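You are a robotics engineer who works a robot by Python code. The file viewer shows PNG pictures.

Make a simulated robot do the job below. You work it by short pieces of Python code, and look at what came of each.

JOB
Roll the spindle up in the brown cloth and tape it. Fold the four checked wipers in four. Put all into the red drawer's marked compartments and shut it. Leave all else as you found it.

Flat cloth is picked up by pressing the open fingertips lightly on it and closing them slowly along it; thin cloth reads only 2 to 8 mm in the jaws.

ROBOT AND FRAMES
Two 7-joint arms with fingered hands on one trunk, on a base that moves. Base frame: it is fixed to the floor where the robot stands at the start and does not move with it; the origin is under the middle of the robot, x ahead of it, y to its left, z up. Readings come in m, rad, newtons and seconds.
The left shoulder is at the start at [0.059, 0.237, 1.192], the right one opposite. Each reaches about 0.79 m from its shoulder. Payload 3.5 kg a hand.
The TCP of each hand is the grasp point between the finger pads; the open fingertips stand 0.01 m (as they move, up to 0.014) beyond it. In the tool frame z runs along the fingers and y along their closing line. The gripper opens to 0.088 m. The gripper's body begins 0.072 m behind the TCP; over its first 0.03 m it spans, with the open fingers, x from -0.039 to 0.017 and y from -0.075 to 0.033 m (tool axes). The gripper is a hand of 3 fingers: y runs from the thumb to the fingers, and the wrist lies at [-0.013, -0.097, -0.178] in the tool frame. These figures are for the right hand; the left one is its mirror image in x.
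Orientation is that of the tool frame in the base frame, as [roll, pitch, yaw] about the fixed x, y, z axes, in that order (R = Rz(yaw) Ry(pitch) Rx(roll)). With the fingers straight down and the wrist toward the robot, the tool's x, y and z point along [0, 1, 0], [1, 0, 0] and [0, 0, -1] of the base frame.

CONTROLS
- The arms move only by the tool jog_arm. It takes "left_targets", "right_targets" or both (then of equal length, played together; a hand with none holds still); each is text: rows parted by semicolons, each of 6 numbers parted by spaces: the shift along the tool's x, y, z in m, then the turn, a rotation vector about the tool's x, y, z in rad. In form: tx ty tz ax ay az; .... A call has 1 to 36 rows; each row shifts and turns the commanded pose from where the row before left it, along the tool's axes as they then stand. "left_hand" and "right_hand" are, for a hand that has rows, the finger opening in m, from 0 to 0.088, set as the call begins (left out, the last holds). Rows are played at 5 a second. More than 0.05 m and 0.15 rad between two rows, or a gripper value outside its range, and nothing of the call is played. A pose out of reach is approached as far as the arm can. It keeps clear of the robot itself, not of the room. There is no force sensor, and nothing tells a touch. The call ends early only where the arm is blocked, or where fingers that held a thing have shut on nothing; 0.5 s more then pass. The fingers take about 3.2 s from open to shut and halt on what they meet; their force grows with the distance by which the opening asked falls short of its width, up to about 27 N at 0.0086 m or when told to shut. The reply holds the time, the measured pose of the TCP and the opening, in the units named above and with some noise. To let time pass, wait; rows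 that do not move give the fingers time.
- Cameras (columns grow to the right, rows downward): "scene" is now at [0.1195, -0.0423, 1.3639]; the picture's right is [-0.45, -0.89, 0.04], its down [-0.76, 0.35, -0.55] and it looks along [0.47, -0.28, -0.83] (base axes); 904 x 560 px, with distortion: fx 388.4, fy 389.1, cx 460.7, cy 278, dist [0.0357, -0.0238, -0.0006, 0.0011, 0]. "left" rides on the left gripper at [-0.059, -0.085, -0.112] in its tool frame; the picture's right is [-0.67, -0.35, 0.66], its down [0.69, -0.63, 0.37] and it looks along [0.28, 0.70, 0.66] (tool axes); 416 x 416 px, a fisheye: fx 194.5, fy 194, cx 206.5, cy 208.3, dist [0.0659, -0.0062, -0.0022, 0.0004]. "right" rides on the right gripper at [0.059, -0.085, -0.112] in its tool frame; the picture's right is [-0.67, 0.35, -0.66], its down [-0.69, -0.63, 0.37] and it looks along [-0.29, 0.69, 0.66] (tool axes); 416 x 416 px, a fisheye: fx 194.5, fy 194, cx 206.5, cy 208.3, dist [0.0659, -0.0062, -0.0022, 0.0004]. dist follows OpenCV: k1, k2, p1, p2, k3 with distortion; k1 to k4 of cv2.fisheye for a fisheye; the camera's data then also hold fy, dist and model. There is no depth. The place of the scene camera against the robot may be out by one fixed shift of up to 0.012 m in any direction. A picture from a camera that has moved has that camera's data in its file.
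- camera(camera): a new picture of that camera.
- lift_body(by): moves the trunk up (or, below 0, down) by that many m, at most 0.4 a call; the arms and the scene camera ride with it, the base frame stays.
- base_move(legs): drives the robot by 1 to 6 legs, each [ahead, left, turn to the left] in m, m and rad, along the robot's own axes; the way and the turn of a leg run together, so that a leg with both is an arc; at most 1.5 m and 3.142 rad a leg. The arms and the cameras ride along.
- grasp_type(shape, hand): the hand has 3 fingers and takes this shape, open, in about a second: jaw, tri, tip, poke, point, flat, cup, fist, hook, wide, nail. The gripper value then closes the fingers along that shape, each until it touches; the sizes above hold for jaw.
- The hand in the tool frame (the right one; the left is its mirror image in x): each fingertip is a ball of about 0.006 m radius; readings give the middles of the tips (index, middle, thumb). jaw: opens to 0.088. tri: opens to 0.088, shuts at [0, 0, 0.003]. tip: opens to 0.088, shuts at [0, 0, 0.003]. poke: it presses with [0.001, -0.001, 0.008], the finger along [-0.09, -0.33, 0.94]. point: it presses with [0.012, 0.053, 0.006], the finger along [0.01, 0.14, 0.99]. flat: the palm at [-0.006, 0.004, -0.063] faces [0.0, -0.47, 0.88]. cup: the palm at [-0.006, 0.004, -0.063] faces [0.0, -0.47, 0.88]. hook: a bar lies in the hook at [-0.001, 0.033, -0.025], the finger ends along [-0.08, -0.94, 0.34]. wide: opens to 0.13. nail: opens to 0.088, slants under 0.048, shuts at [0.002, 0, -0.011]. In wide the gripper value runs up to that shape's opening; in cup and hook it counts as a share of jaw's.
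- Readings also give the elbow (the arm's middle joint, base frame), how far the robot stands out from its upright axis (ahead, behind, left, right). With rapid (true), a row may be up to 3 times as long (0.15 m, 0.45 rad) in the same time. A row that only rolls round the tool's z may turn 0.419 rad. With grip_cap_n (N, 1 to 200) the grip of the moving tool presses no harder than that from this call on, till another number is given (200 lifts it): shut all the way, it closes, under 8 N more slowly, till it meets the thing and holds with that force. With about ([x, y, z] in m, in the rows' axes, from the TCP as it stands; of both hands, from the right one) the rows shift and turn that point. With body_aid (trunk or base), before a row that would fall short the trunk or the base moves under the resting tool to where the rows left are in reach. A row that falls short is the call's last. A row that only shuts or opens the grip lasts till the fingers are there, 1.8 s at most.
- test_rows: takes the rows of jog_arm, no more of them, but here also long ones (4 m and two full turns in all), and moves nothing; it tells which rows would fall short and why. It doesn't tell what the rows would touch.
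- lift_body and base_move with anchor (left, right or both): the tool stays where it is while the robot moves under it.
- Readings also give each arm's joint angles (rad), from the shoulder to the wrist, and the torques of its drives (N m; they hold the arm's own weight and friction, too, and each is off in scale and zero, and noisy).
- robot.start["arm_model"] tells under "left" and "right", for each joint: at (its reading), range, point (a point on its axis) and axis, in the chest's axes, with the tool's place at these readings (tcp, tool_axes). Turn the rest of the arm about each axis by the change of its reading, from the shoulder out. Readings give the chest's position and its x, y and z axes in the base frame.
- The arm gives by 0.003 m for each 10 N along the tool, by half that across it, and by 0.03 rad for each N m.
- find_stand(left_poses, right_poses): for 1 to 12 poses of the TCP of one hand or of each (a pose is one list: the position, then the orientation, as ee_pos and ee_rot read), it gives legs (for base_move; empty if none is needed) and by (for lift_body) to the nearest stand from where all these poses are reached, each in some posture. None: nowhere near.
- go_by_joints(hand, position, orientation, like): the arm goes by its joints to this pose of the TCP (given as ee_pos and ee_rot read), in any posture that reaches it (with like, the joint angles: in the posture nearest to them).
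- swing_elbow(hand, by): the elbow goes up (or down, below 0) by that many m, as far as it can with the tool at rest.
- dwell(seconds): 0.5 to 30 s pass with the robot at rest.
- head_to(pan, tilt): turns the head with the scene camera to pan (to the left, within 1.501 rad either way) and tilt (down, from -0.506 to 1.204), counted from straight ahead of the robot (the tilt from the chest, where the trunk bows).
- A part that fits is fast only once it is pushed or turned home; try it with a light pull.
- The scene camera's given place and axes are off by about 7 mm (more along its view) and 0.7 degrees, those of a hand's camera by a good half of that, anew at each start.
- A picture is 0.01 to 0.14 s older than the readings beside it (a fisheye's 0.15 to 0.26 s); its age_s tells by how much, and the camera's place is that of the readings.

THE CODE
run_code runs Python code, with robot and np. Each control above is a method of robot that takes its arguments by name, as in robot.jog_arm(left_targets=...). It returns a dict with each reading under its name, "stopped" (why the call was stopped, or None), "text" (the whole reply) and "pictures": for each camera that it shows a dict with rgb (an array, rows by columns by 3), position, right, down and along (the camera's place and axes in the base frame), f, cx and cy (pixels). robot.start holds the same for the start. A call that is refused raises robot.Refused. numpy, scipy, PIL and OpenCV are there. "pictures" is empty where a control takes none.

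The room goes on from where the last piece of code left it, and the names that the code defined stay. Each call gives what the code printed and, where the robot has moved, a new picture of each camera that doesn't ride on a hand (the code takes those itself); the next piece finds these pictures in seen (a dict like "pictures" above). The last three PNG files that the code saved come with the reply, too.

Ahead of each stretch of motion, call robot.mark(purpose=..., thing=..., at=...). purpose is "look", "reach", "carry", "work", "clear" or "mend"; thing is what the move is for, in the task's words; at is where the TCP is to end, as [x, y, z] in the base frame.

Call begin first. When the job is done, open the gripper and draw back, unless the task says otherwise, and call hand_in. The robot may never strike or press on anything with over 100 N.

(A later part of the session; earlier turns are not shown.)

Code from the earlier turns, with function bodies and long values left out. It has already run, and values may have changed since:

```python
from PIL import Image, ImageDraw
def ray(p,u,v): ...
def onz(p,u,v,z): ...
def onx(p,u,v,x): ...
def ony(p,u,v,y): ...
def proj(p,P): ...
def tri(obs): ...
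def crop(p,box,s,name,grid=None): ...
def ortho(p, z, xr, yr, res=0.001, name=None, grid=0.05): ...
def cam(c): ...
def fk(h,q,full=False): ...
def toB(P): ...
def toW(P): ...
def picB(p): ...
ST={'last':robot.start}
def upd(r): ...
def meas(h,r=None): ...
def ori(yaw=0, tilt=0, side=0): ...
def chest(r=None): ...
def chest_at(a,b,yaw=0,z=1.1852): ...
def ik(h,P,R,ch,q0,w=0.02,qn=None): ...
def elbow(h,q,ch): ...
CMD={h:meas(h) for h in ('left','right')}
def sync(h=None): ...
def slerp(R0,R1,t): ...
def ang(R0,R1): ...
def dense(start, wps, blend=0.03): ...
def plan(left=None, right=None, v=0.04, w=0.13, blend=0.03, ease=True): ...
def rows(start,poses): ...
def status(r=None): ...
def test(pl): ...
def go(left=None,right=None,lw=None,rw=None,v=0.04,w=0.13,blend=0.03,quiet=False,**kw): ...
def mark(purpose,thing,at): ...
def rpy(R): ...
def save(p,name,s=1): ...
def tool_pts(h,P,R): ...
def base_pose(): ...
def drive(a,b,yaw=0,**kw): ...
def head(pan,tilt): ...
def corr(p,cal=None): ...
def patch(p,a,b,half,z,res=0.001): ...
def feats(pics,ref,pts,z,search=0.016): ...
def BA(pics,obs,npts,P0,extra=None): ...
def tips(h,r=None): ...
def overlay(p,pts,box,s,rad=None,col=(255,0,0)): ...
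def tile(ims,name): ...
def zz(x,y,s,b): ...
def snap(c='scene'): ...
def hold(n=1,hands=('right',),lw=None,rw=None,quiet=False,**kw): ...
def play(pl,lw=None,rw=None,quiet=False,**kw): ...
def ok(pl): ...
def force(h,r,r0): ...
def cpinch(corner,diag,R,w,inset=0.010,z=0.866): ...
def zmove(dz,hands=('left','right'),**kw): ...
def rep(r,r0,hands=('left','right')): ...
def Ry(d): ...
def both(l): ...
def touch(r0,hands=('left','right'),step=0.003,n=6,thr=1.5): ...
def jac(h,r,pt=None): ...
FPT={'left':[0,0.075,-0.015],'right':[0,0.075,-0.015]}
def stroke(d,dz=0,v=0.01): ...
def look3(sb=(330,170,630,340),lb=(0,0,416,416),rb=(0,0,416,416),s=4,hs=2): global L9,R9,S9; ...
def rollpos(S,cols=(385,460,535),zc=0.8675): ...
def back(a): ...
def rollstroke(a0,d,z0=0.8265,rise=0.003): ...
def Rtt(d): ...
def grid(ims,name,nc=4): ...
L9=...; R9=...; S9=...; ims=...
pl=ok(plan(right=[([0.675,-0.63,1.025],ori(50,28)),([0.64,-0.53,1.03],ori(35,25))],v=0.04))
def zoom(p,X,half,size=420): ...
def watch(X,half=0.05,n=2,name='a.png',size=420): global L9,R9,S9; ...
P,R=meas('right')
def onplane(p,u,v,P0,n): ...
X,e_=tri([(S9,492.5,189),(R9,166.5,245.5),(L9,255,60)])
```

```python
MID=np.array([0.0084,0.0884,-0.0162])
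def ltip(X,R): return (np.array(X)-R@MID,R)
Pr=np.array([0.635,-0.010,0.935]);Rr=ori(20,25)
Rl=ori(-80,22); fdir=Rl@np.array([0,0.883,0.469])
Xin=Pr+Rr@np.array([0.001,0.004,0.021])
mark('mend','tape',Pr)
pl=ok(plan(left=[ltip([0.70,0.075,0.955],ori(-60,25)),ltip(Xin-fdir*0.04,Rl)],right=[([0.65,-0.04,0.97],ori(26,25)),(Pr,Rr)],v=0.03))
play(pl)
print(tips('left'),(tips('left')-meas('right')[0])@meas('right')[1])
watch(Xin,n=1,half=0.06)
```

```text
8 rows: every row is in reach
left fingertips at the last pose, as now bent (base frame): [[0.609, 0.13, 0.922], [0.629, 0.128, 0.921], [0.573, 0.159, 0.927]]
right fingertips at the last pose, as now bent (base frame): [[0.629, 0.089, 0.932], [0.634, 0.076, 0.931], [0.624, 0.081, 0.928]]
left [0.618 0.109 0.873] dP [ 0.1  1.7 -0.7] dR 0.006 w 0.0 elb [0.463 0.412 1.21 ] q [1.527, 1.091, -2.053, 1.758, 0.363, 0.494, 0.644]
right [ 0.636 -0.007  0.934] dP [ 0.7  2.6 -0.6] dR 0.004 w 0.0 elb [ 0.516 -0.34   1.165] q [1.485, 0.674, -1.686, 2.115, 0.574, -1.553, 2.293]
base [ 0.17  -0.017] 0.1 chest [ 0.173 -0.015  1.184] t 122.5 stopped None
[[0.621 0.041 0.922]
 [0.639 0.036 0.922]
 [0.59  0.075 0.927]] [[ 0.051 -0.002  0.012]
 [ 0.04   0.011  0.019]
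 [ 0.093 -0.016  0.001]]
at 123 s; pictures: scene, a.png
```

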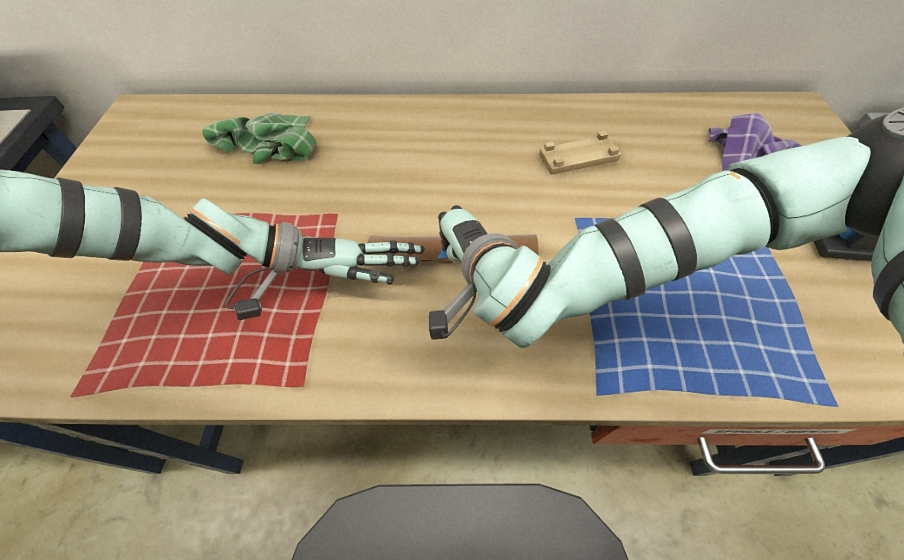

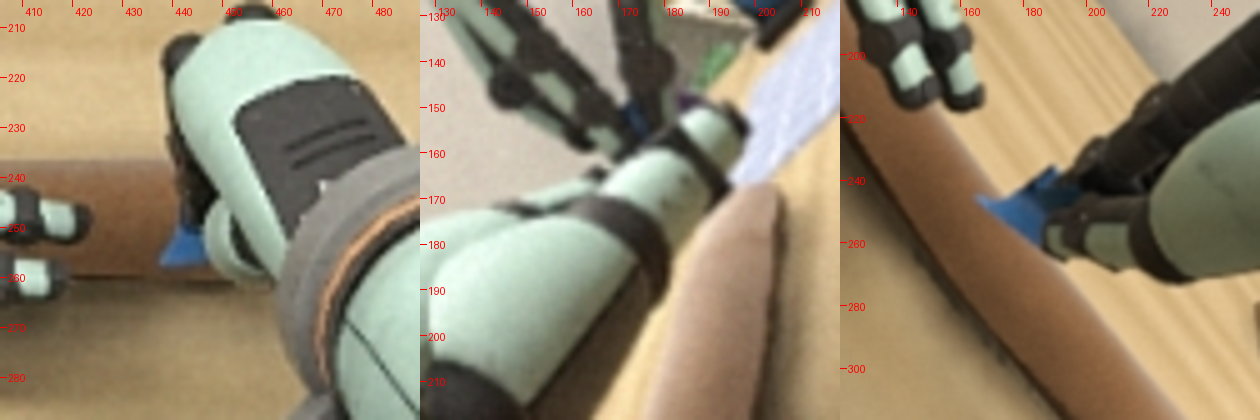

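```python
P,R=meas('right')
X,e_=tri([(S9,437.5,257.7),(R9,164.5,245.5)]); print((X-P)@R,e_)
for uv,uv2,k in (((419.3,249),(161,212.5),1),((414.5,260),(146,212.5),0)):
    X,e_=tri([(S9,*uv),(R9,*uv2)]); print((X-tips('left')[k])*1000,e_)
loop=[P+R@np.array([0.012,y,z]) for y,z in [(-0.0015,0.0094),(0.0062,0.0142),(0.014,0.018),(0.0137,0.025),(0.0085,0.031),(0.0007,0.028),(-0.0063,0.02),(-0.0107,0.014)]]
tile([overlay(R9,loop+list(tips('left')),(130,190,220,280),7),overlay(S9,loop+list(tips('left')),(400,225,470,285),9)],'a.png')
```

```text
[ 0.018 -0.005  0.029] [0.0002, 0.0002]
[ 2.612  0.427 -0.358] [0.0001, 0.0001]
[ 3.151  0.975 -2.45 ] [0.0006, 0.0006]
at 123 s; pictures: a.png
```

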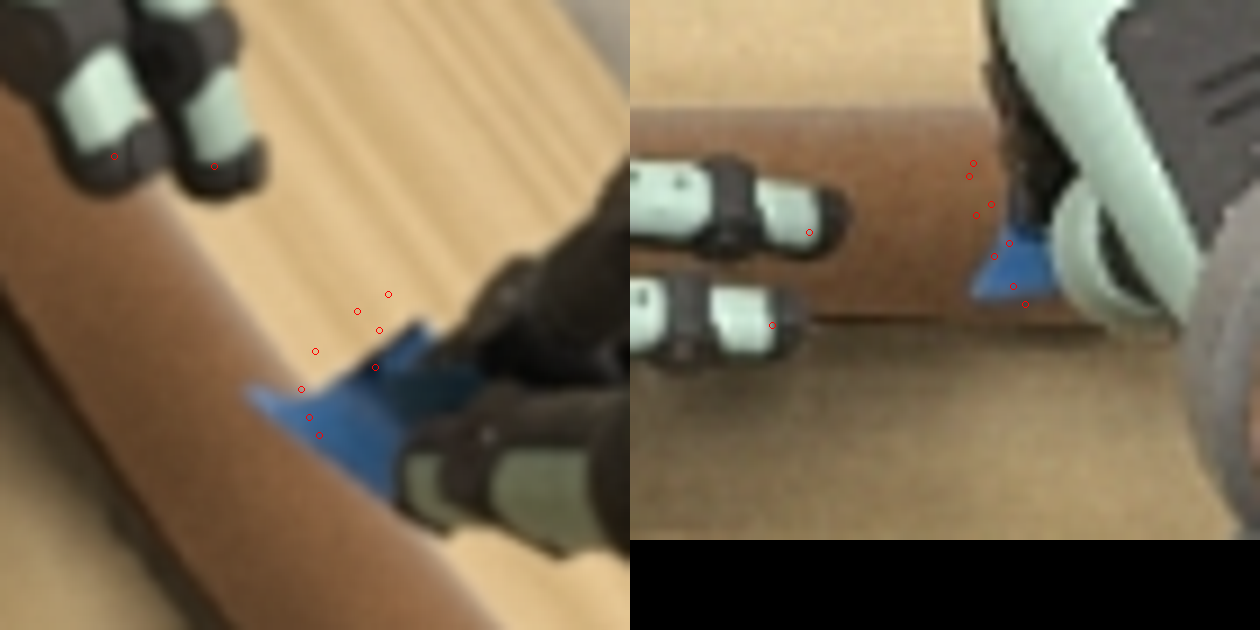

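```python
THB=np.array([-0.035,0.047,-0.040])
def lthumb(X,R): return (np.array(X)-R@THB,R)
sync()
Pr,Rr=CMD['right']
Xin=Pr+Rr@np.array([-0.004,0.003,0.021])
Rl=ori(-40,26)
pl=ok(plan(left=[ltip([0.665,0.05,0.925],ori(-62,24)),lthumb(Xin+Rr[:,0]*0.045+[0,0,-0.010],Rl)],v=0.02,w=0.12))
play(pl)
print(tips('left'),(tips('left')-meas('right')[0])@meas('right')[1])
watch(Xin,n=1,half=0.06)
```

```text
7 rows: every row is in reach
left fingertips at the last pose, as now bent (base frame): [[0.669, 0.127, 0.903], [0.686, 0.138, 0.903], [0.622, 0.126, 0.905]]
left [0.636 0.078 0.85 ] dP [-0.3  0.6 -0.1] dR 0.005 w 0.0 elb [0.349 0.426 0.998] q [0.511, 0.866, -0.866, 2.002, 0.426, -0.632, 0.836]
right [ 0.636 -0.008  0.935] dP [ 0.  -0.4  0.4] dR 0.000 w 0.0 elb [ 0.516 -0.34   1.165] q [1.485, 0.675, -1.686, 2.114, 0.572, -1.548, 2.292]
base [ 0.17  -0.017] 0.1 chest [ 0.172 -0.015  1.184] t 124.4 stopped None
[[0.68  0.03  0.903]
 [0.697 0.038 0.903]
 [0.634 0.036 0.906]] [[ 0.021  0.036  0.052]
 [ 0.022  0.053  0.06 ]
 [ 0.042 -0.     0.032]]
at 124 s; pictures: scene, a.png
```

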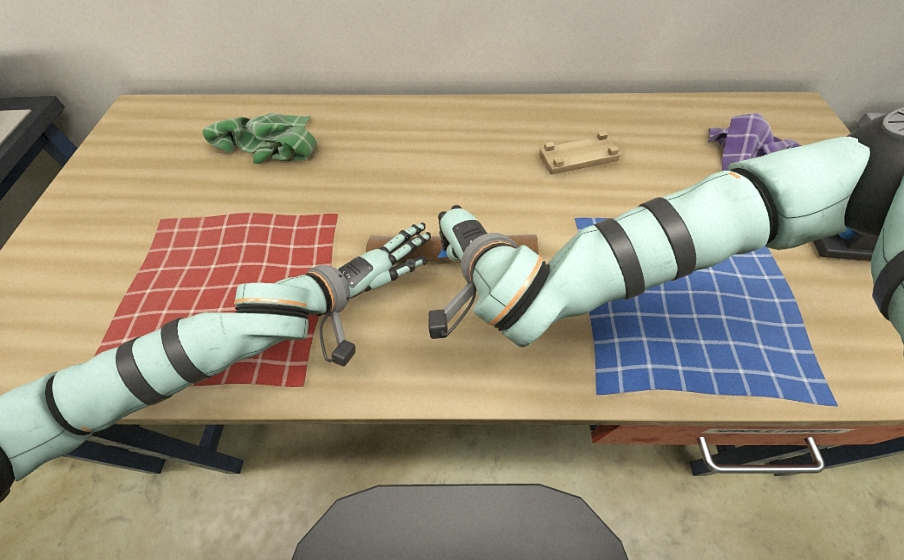

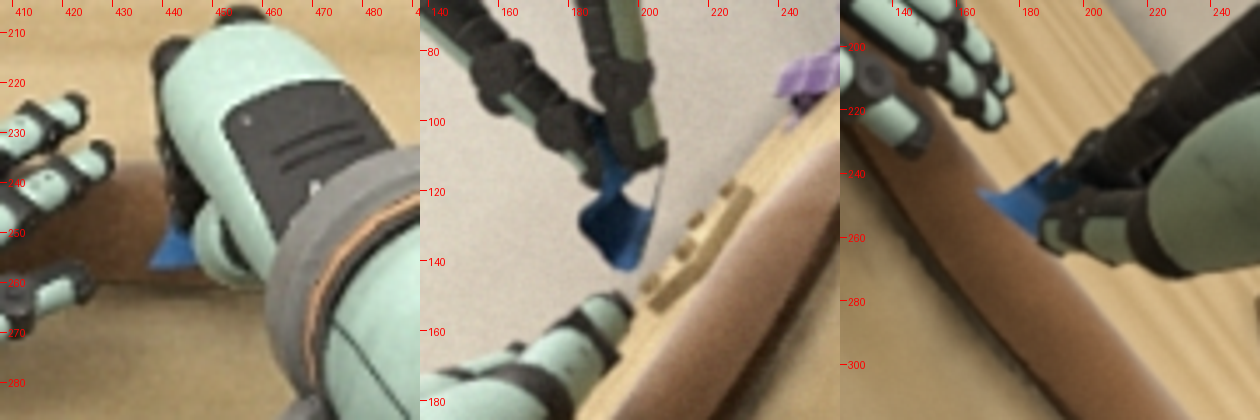

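```python
P,R=meas('right')
tile([zoom(L9,Xin,0.028,600),zoom(R9,Xin,0.028,600)],'a.png')
X,e_=tri([(S9,437.5,257.3),(R9,166,245.5),(L9,199,142)]); print('corner',(X-P)@R,e_)
X,e_=tri([(S9,423.3,260.7),(R9,145,228),(L9,192.5,156)]); print('thumb',(X-tips('left')[2])*1000,e_,(X-P)@R)
print(proj(L9,Xin),proj(R9,Xin),proj(L9,tips('left')[2]),proj(R9,tips('left')[2]))
for uv in [(183,128),(192,129),(196,126),(204,124),(193,140)]:
    print(uv,[((onplane(L9,*uv,P+R[:,0]*x,R[:,0])-P)@R*1000).round(1) for x in (-0.005,0.005)])
```

```text
corner [ 0.017 -0.003  0.03 ] [0.0013, 0.0009, 0.0015]
thumb [-1.215 -3.216 -0.872] [0.001, 0.0011, 0.0001] [ 0.04  -0.003  0.032]
[[198.598 126.098]] [[190.038 252.453]] [[188.923 158.51 ]] [[145.002 225.112]]
(183, 128) [array([-5. , 20.5, 17.9]), array([ 5. , 14.2, 15.6])]
(192, 129) [array([-5. , 11.8, 22.2]), array([ 5. ,  6. , 19.7])]
(196, 126) [array([-5. ,  6.2, 20.7]), array([ 5. ,  0.8, 18.3])]
(204, 124) [array([-5. , -2.6, 21.6]), array([ 5. , -7.5, 19.1])]
(193, 140) [array([-5. , 16.8, 33.6]), array([ 5. , 10.7, 30.4])]
at 124 s; pictures: a.png
```

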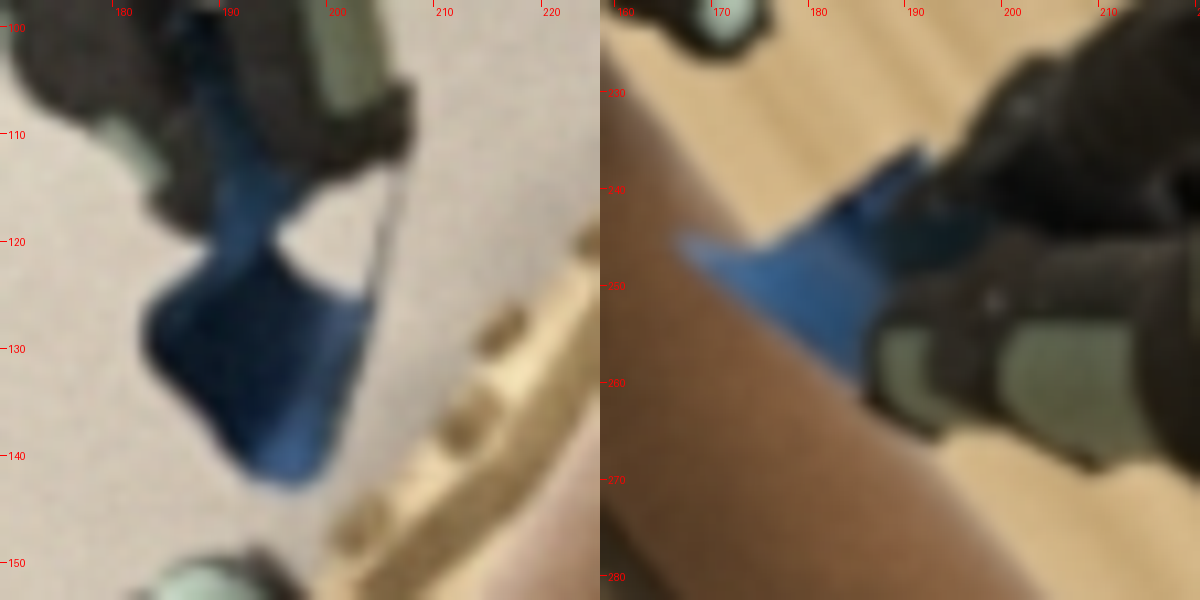

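```python
def rt(x,y,z): return P+R@np.array([x,y,z])
pl=ok(plan(left=[lthumb(rt(0.026,0.006,0.020),Rl),lthumb(rt(-0.004,0.005,0.020),Rl)],v=0.007,blend=0.004))
play(pl,quiet=True)
watch(Xin,n=1,half=0.04,name='a.png')
go(left=[lthumb(rt(-0.007,0.020,0.031),Rl)],v=0.005)
watch(Xin+[0.01,0,0],n=2,half=0.05,name='b.png')
```

```text
9 rows: every row is in reach
left fingertips at the last pose, as now bent (base frame): [[0.691, 0.088, 0.915], [0.708, 0.099, 0.915], [0.645, 0.087, 0.917]]
left [0.671 0.039 0.859] dP [-0.5 -0.2 -0.2] dR 0.002 w 0.0 elb [0.386 0.39  0.992] q [0.637, 0.744, -0.897, 1.88, 0.475, -0.684, 0.826]
right [ 0.636 -0.008  0.935] dP [ 0.  -0.4  0.2] dR 0.000 w 0.0 elb [ 0.516 -0.34   1.165] q [1.485, 0.674, -1.686, 2.114, 0.572, -1.55, 2.292]
base [ 0.17  -0.017] 0.1 chest [ 0.172 -0.015  1.184] t 127.8 stopped None
at 128 s; pictures: scene, a.png, b.png
```

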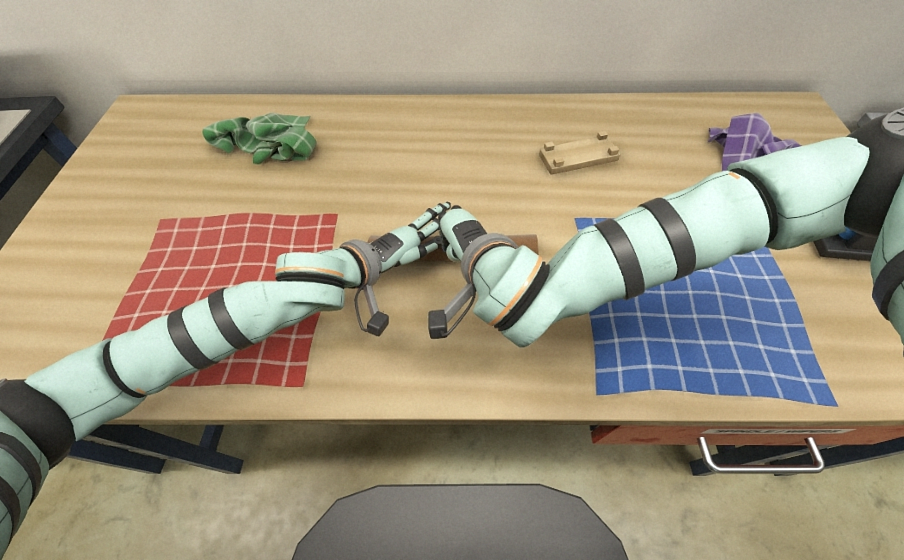

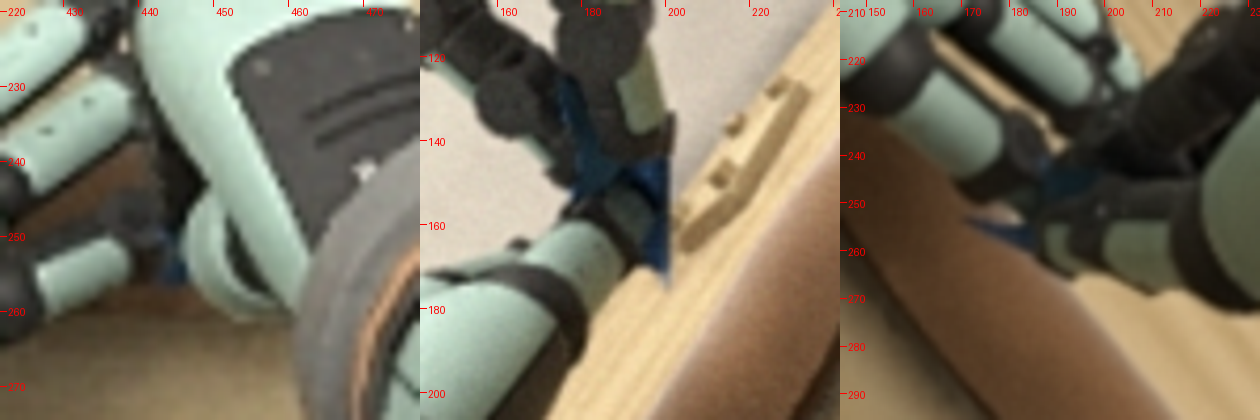

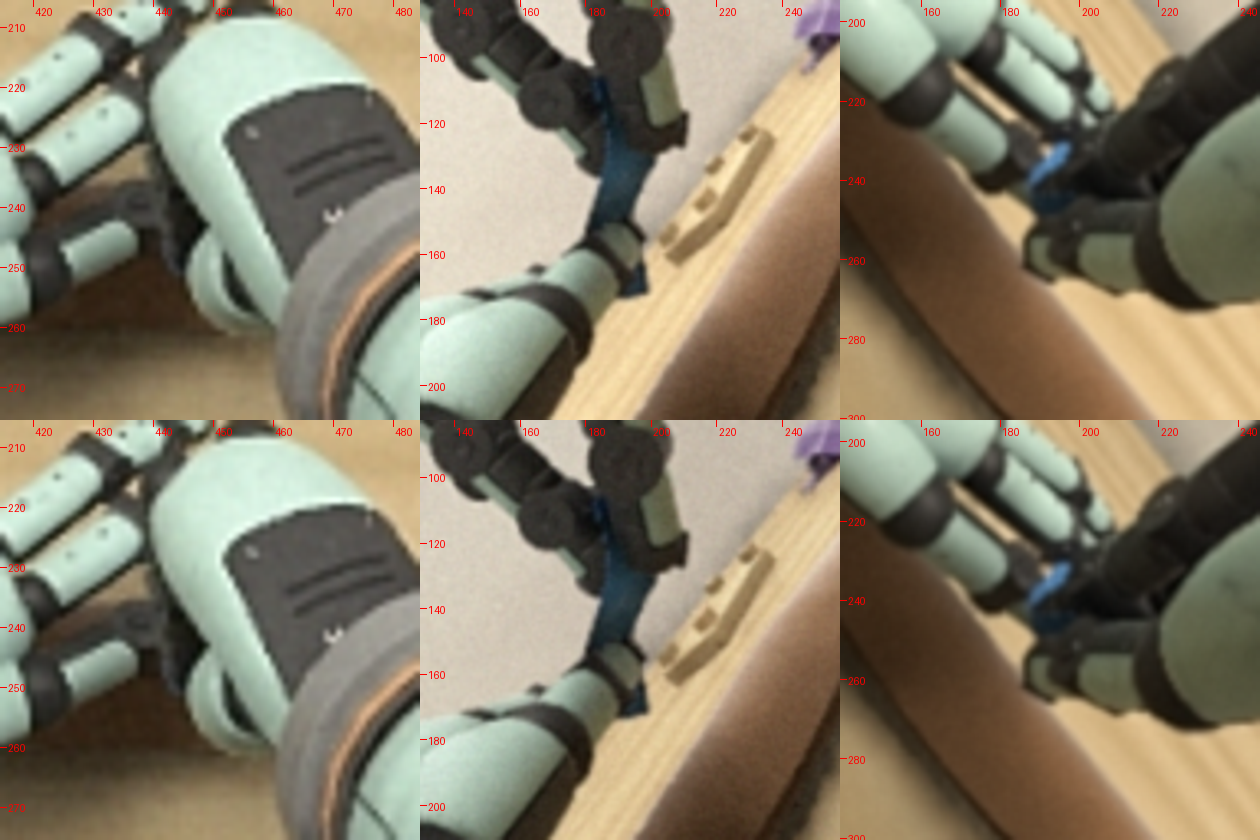

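```python
Pr2=np.array([0.645,-0.012,0.922]);Rr2=ori(14,30)
Xt=Pr2+np.array([0.046,0.004,-0.010])
print((Xt-Pr2)@Rr2)
Rl2=ori(-46,26)
mark('work','tape',[0.645,-0.012,0.90])
play(ok(plan(left=[lthumb(Xt,Rl2)],right=[(Pr2,Rr2)],v=0.005,w=0.03)))
watch(Xt-[0.012,0,0],n=2,half=0.05,name='b.png')
```

```text
[-0.007  0.034  0.031]
7 rows: every row is in reach
left fingertips at the last pose, as now bent (base frame): [[0.732, 0.088, 0.908], [0.75, 0.097, 0.908], [0.688, 0.093, 0.911]]
right fingertips at the last pose, as now bent (base frame): [[0.639, 0.086, 0.92], [0.644, 0.072, 0.918], [0.635, 0.078, 0.915]]
left [0.699 0.035 0.855] dP [-0.3  0.8 -0.2] dR 0.007 w 0.0 elb [0.42  0.388 1.025] q [0.803, 0.782, -1.031, 1.724, 0.62, -0.473, 0.684]
right [ 0.644 -0.013  0.922] dP [-0.8 -0.8  0.4] dR 0.007 w 0.0 elb [ 0.512 -0.333  1.13 ] q [1.384, 0.618, -1.665, 2.068, 0.52, -1.737, 2.4]
base [ 0.17  -0.017] 0.1 chest [ 0.173 -0.015  1.184] t 129.6 stopped None
at 130 s; pictures: scene, b.png
```

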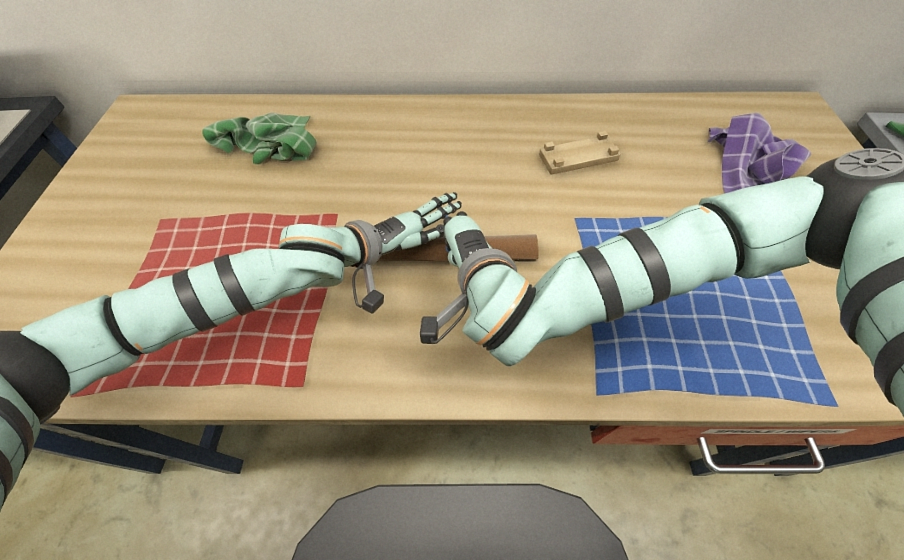

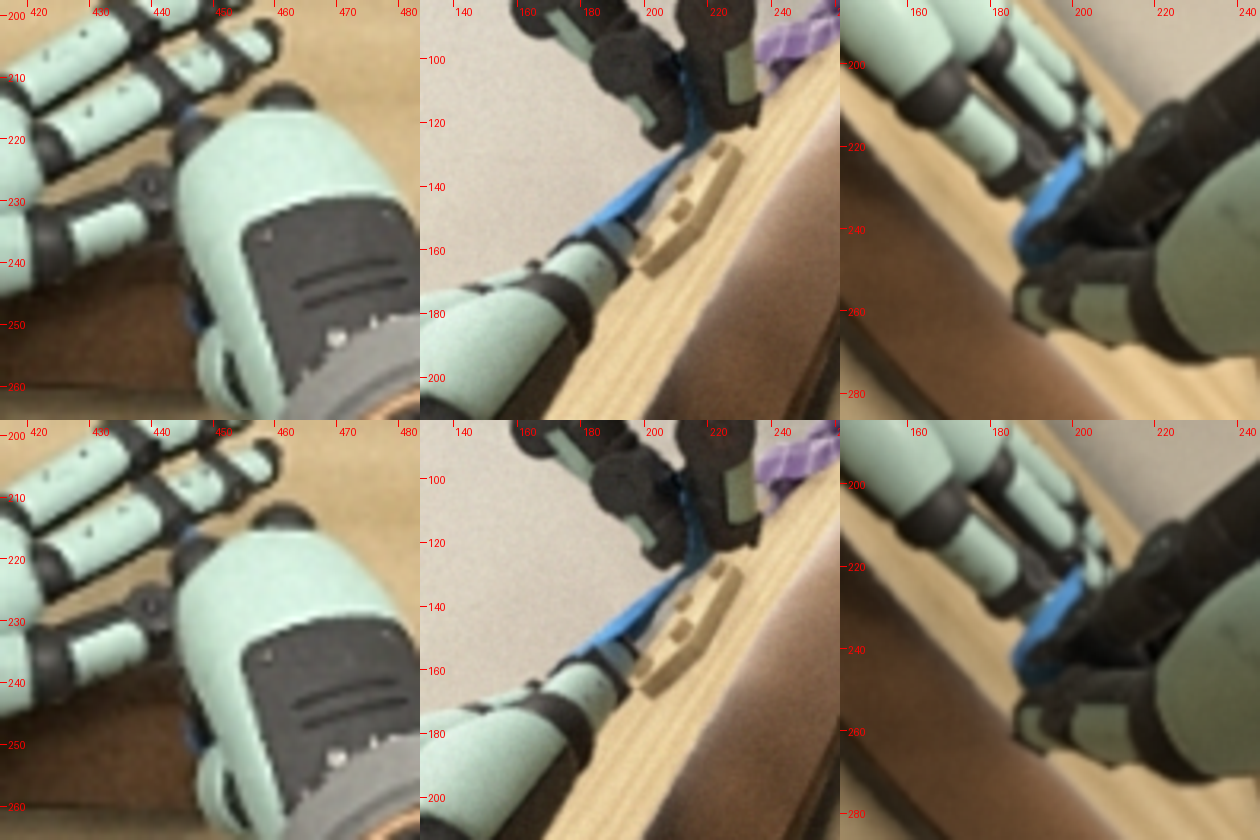

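```python
Rl3=ori(-46,23); Rr3=ori(10,30)
w_l=[lthumb([0.688,-0.005,0.898],Rl3),lthumb([0.700,-0.003,0.896],Rl3),lthumb([0.716,0.000,0.897],Rl3)]
w_r=[([0.640,-0.012,0.902],Rr3),([0.635,-0.012,0.894],Rr3),([0.633,-0.012,0.892],Rr3)]
play(ok(plan(left=w_l,right=w_r,v=0.005,w=0.03,blend=0.003)))
watch([0.675,-0.008,0.89],n=2,half=0.06,name='b.png')
```

```text
11 rows: every row is in reach
left fingertips at the last pose, as now bent (base frame): [[0.756, 0.1, 0.891], [0.774, 0.109, 0.891], [0.71, 0.104, 0.896]]
right fingertips at the last pose, as now bent (base frame): [[0.628, 0.084, 0.89], [0.631, 0.07, 0.888], [0.622, 0.077, 0.885]]
left [0.722 0.045 0.842] dP [0.1 0.5 0.1] dR 0.002 w 0.0 elb [0.442 0.38  1.046] q [0.913, 0.784, -1.141, 1.593, 0.731, -0.393, 0.614]
right [ 0.632 -0.013  0.892] dP [-0.5 -1.1  0.2] dR 0.005 w 0.0 elb [ 0.506 -0.322  1.098] q [1.293, 0.55, -1.672, 2.019, 0.51, -1.852, 2.468]
base [ 0.17  -0.017] 0.1 chest [ 0.172 -0.015  1.185] t 132.0 stopped None
at 132 s; pictures: scene, b.png
```

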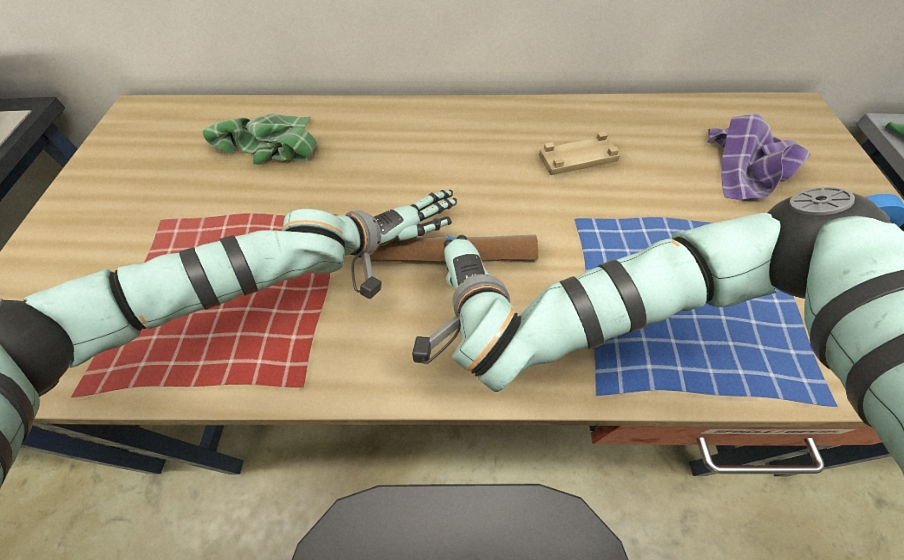

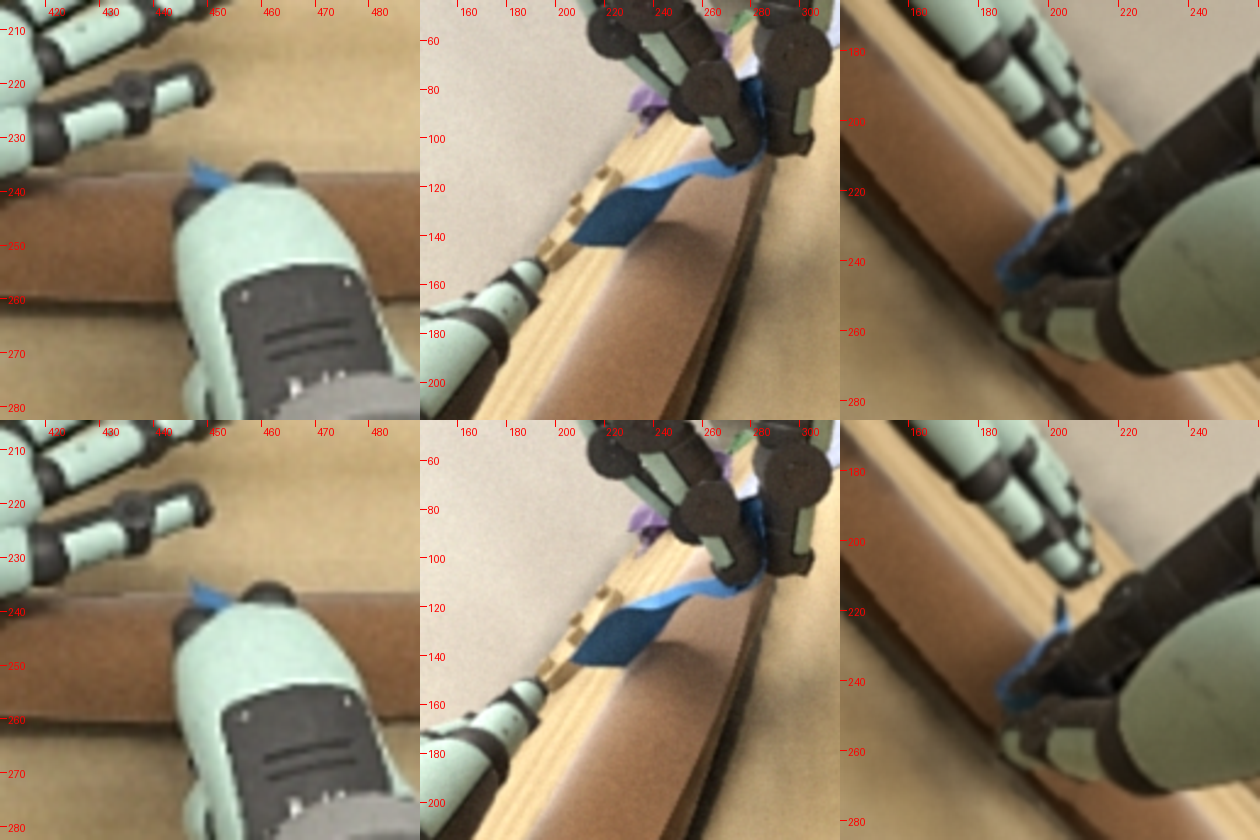

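```python
X,e_=tri([(S9,445.3,234),(L9,206,143),(R9,203,215)]); print('raised corner',X,e_)
for z in (0.886,0.883,0.88): print(z,onz(L9,229,144,z),np.linalg.norm(onz(L9,229,144,z)-X))
tile([zoom(L9,np.array([0.675,-0.008,0.89]),0.045,700),zoom(R9,np.array([0.675,-0.008,0.89]),0.045,700)],'a.png')
print(tips('left'))
# roll silhouette from the left camera
for uv in [(205,183),(220,160),(245,160),(262,140)]: print(uv,ray(L9,*uv))
```

```text
raised corner [ 0.691 -0.     0.896] [0.0014, 0.0012, 0.002]
0.886 [0.677 0.001 0.886] 0.01682151787625569
0.883 [ 0.686 -0.009  0.883] 0.016214149626779303
0.88 [ 0.695 -0.019  0.88 ] 0.02491006221006105
[[ 0.762 -0.01   0.892]
 [ 0.78  -0.003  0.891]
 [ 0.717  0.001  0.897]]
(205, 183) (array([0.591, 0.096, 0.915]), array([ 0.8  , -0.542, -0.257]))
(220, 160) (array([0.591, 0.096, 0.915]), array([ 0.717, -0.654, -0.239]))
(245, 160) (array([0.591, 0.096, 0.915]), array([ 0.638, -0.697, -0.328]))
(262, 140) (array([0.591, 0.096, 0.915]), array([ 0.538, -0.781, -0.316]))
at 132 s; pictures: a.png
```

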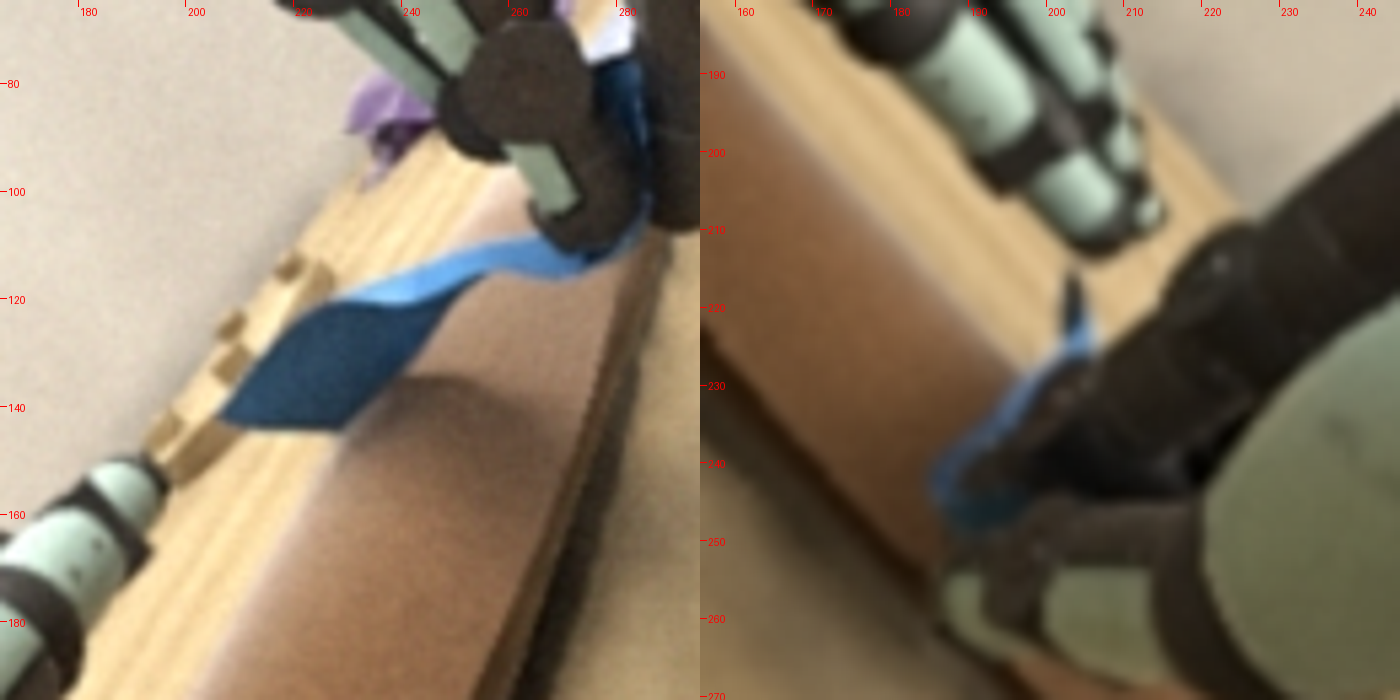

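```python
w_l=[lthumb([0.712,0.000,0.913],Rl3),lthumb([0.686,-0.012,0.912],Rl3),lthumb([0.685,-0.013,0.896],Rl3)]
r0=play(ok(plan(left=w_l,v=[0.01,0.012,0.007],blend=0.006)),quiet=True)
FPT['left']=list(THB)
r=go(left=[lthumb([0.685,-0.013,0.8865],Rl3)],v=0.004); rep(r,r0,['left']); print(tips('left'))
watch([0.675,-0.008,0.885],n=1,half=0.05,name='b.png')
```

```text
7 rows: every row is in reach
left fingertips at the last pose, as now bent (base frame): [[0.727, 0.083, 0.89], [0.745, 0.091, 0.89], [0.681, 0.087, 0.895]]
left [0.691 0.031 0.831] dP [-0.   0.2  0.1] dR 0.002 w 0.0 elb [0.42  0.38  1.019] q [0.798, 0.75, -1.065, 1.688, 0.618, -0.49, 0.677]
right [ 0.632 -0.013  0.892] dP [-0.6 -1.2  0.2] dR 0.005 w 0.0 elb [ 0.506 -0.322  1.098] q [1.293, 0.55, -1.672, 2.019, 0.51, -1.85, 2.468]
base [ 0.17  -0.017] 0.1 chest [ 0.172 -0.015  1.185] t 135.0 stopped None
left cmd 0.8313 meas 0.8314 F [-0.1  0.3  0.8] dt [-1.07 -0.32 -0.3  -0.37 -0.09 -0.01 -0.08] [-0.02  -0.016 -0.04 ]
[[ 0.731 -0.023  0.882]
 [ 0.749 -0.017  0.881]
 [ 0.686 -0.013  0.887]]
at 135 s; pictures: scene, b.png
```

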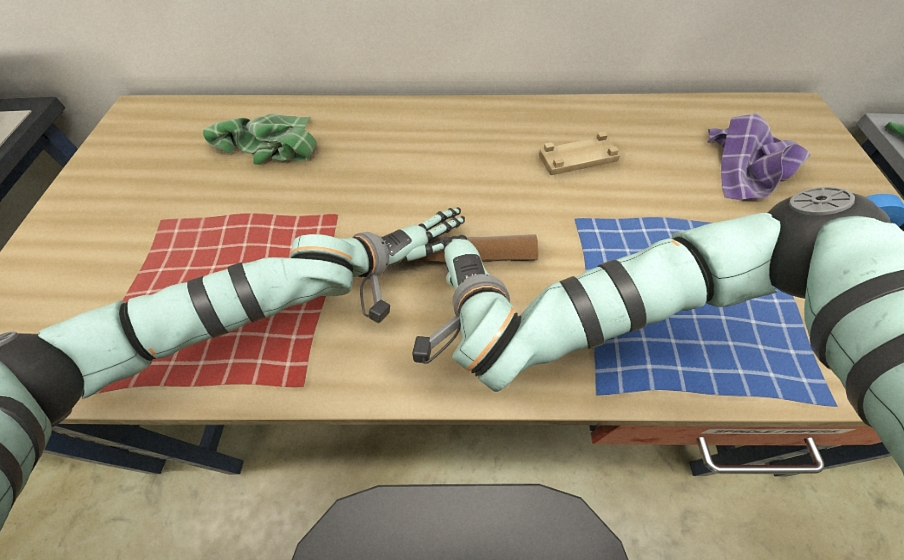

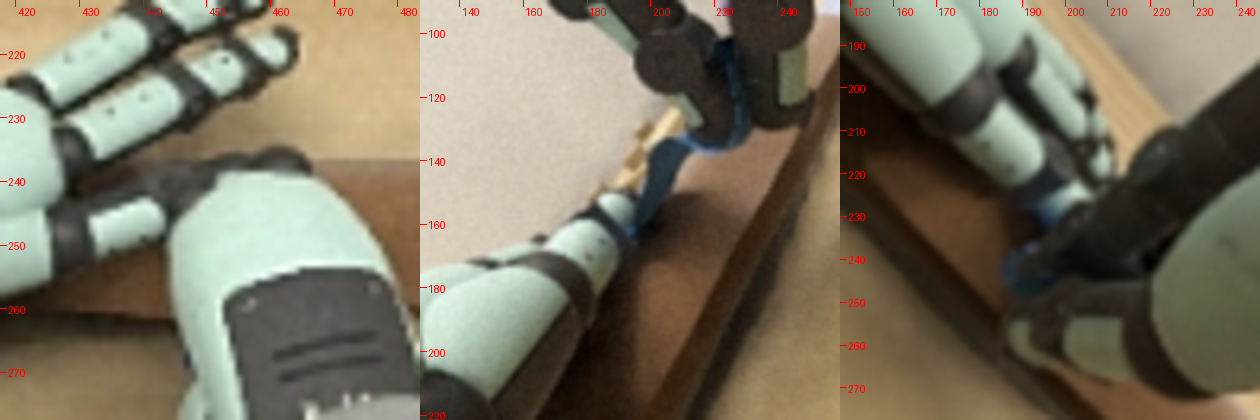

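```python
r=go(left=[lthumb([0.685,-0.013,0.8835],Rl3)],right=[([0.631,-0.012,0.886],Rr3)],v=0.004,quiet=True); rep(r,r0,['left'])
mark('clear','tape',[0.58,-0.06,0.93])
go(right=[([0.613,-0.015,0.886],Rr3),([0.597,-0.018,0.895],Rr3)],rw=0.04,v=[0.003,0.006],blend=0.003,quiet=True)
watch([0.655,-0.008,0.885],n=1,half=0.06,name='a.png')
status()
```

```text
left cmd 0.8283 meas 0.8295 F [-0.1  0.1  3.4] dt [-1.72  0.25 -1.46 -1.1  -0.04 -0.49 -0.16] [-0.02  -0.016 -0.042]
left [0.691 0.031 0.831] dP [-0.5 -0.3  2.5] dR 0.009 w 0.0 elb [0.42  0.38  1.018] q [0.794, 0.749, -1.063, 1.682, 0.614, -0.478, 0.674]
right [ 0.596 -0.019  0.896] dP [-0.7 -1.   0.7] dR 0.003 w 0.0403 elb [ 0.499 -0.329  1.082] q [1.234, 0.553, -1.663, 2.135, 0.538, -2.012, 2.517]
base [ 0.17  -0.017] 0.1 chest [ 0.171 -0.015  1.185] t 138.9 stopped None
at 140 s; pictures: scene, a.png
```

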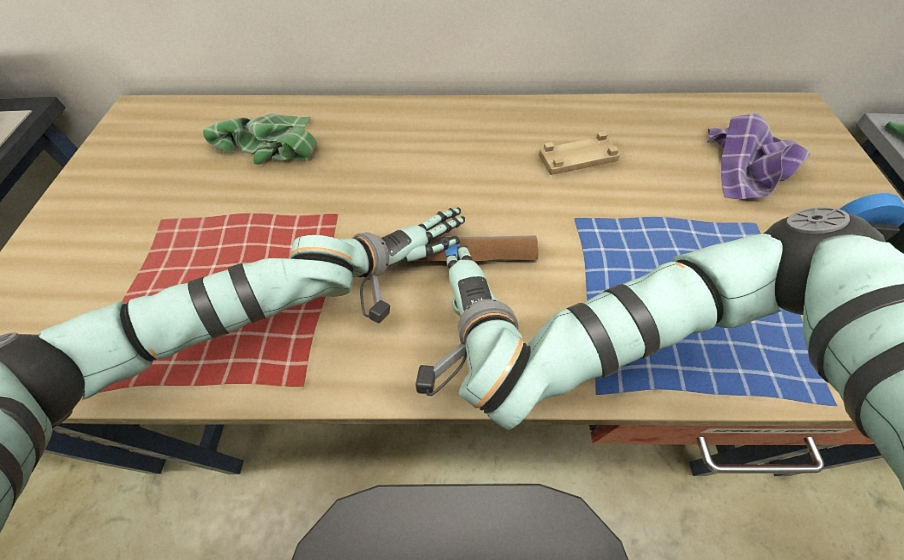

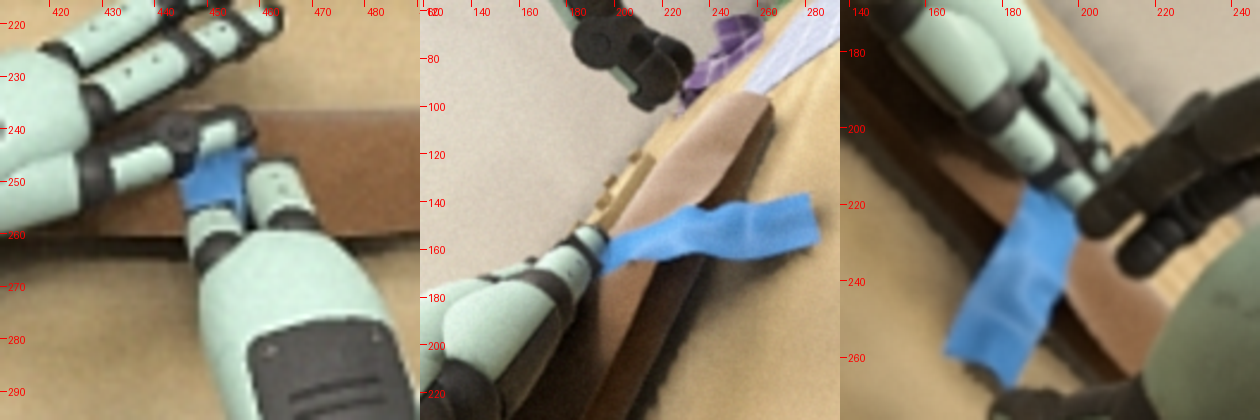

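```python
print(tri([(L9,285,157),(R9,165,258.5)]),tri([(L9,281,137),(R9,181,268)]))
IDX=np.array([-0.009,0.0782,-0.0178])
def lidx(X,R): return (np.array(X)-R@IDX,R)
Rl4=ori(-10,29)
w_l=[lthumb([0.685,-0.013,0.905],Rl3),lidx([0.715,-0.012,0.915],ori(-32,26)),lidx([0.693,-0.008,0.902],Rl4)]
w_r=[([0.585,-0.04,0.925],ori(14,28)),([0.58,-0.15,0.96],ori(28,20)),([0.58,-0.27,0.96],ori(38,12))]
mark('work','tape',lidx([0.693,-0.008,0.885],Rl4)[0])
play(ok(plan(left=w_l,right=w_r,v=[0.015,0.035,0.035],blend=0.008)))
watch([0.675,-0.008,0.885],n=1,half=0.07,name='a.png')
```

```text
(array([ 0.62 , -0.012,  0.848]), [0.0002, 0.0002]) (array([ 0.623, -0.031,  0.852]), [0.0005, 0.0005])
11 rows: every row is in reach
left fingertips at the last pose, as now bent (base frame): [[0.689, 0.092, 0.905], [0.698, 0.11, 0.905], [0.649, 0.068, 0.906]]
right fingertips at the last pose, as now bent (base frame): [[0.626, -0.162, 0.962], [0.636, -0.172, 0.963], [0.593, -0.203, 0.953]]
left [0.635 0.01  0.849] dP [-0.2 -1.2  0.1] dR 0.009 w 0.0 elb [0.304 0.28  0.898] q [0.326, 0.278, -0.787, 1.95, -0.136, -1.267, 1.248]
right [ 0.578 -0.271  0.96 ] dP [-1.7 -1.3 -0.1] dR 0.004 w 0.0403 elb [ 0.317 -0.526  1.286] q [1.852, 1.681, -2.241, 2.314, 0.435, -0.251, 1.295]
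base [ 0.17  -0.017] 0.1 chest [ 0.171 -0.017  1.185] t 143.4 stopped None
at 143 s; pictures: scene, a.png
```

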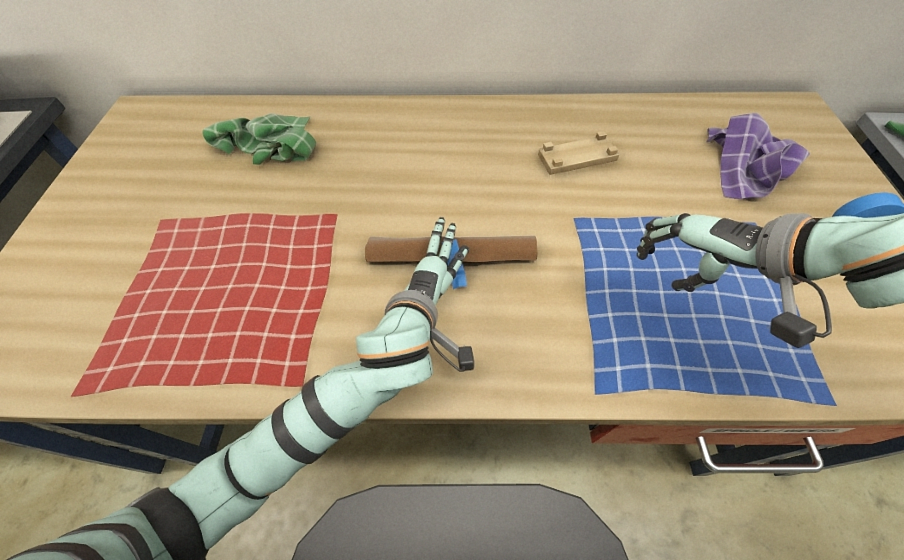

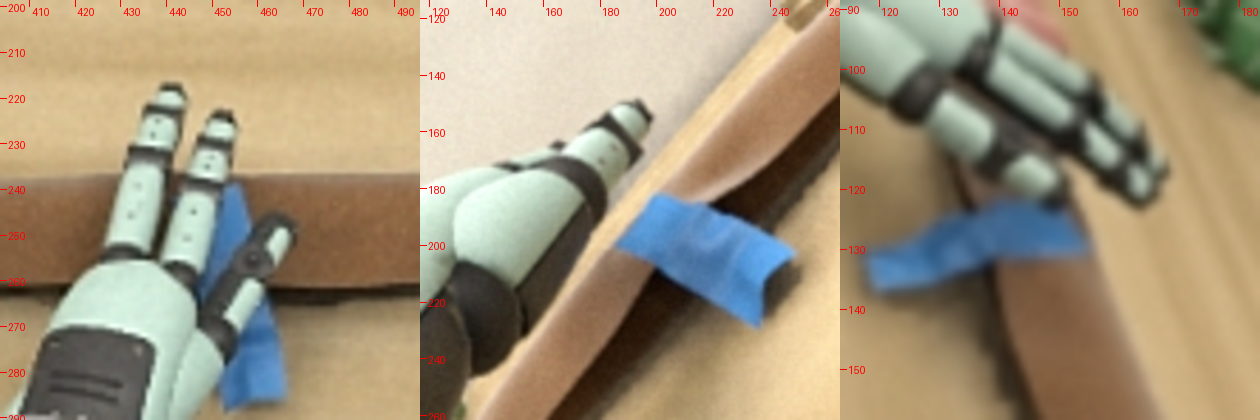

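```python
r=upd(robot.swing_elbow(hand='left',by=0.06)); print(toB(r['left_elbow']))
FPT['left']=[0,0.075,-0.015]
Rl5=ori(-4,30)
r0=ST['last']
w_l=[lidx([0.692,-0.015,0.8805],Rl5),lidx([0.775,-0.015,0.881],Rl5)]
r=play(ok(plan(left=w_l,v=[0.007,0.009],w=0.04,blend=0.002))); rep(r,r0,['left'])
watch([0.72,-0.012,0.88],n=1,half=0.07,name='a.png')
```

```text
[0.393 0.33  0.96 ]
14 rows: every row is in reach
left fingertips at the last pose, as now bent (base frame): [[0.771, 0.097, 0.883], [0.778, 0.116, 0.884], [0.735, 0.069, 0.883]]
left [ 0.716 -0.004  0.83 ] dP [-1.  -1.7  3.3] dR 0.002 w 0.0 elb [0.426 0.282 0.969] q [0.785, 0.387, -1.115, 1.593, 0.01, -1.381, 1.833]
right [ 0.577 -0.272  0.96 ] dP [-2.6 -1.6  0.3] dR 0.003 w 0.0403 elb [ 0.317 -0.526  1.286] q [1.854, 1.681, -2.244, 2.314, 0.436, -0.251, 1.293]
base [ 0.17  -0.017] 0.1 chest [ 0.17  -0.017  1.185] t 147.7 stopped None
left cmd 0.8265 meas 0.8298 F [-2.1 -0.1  6.8] dt [-1.59  0.25 -2.54 -2.89  1.2   0.04 -0.35] [-0.021 -0.016 -0.039]
at 148 s; pictures: scene, a.png
```

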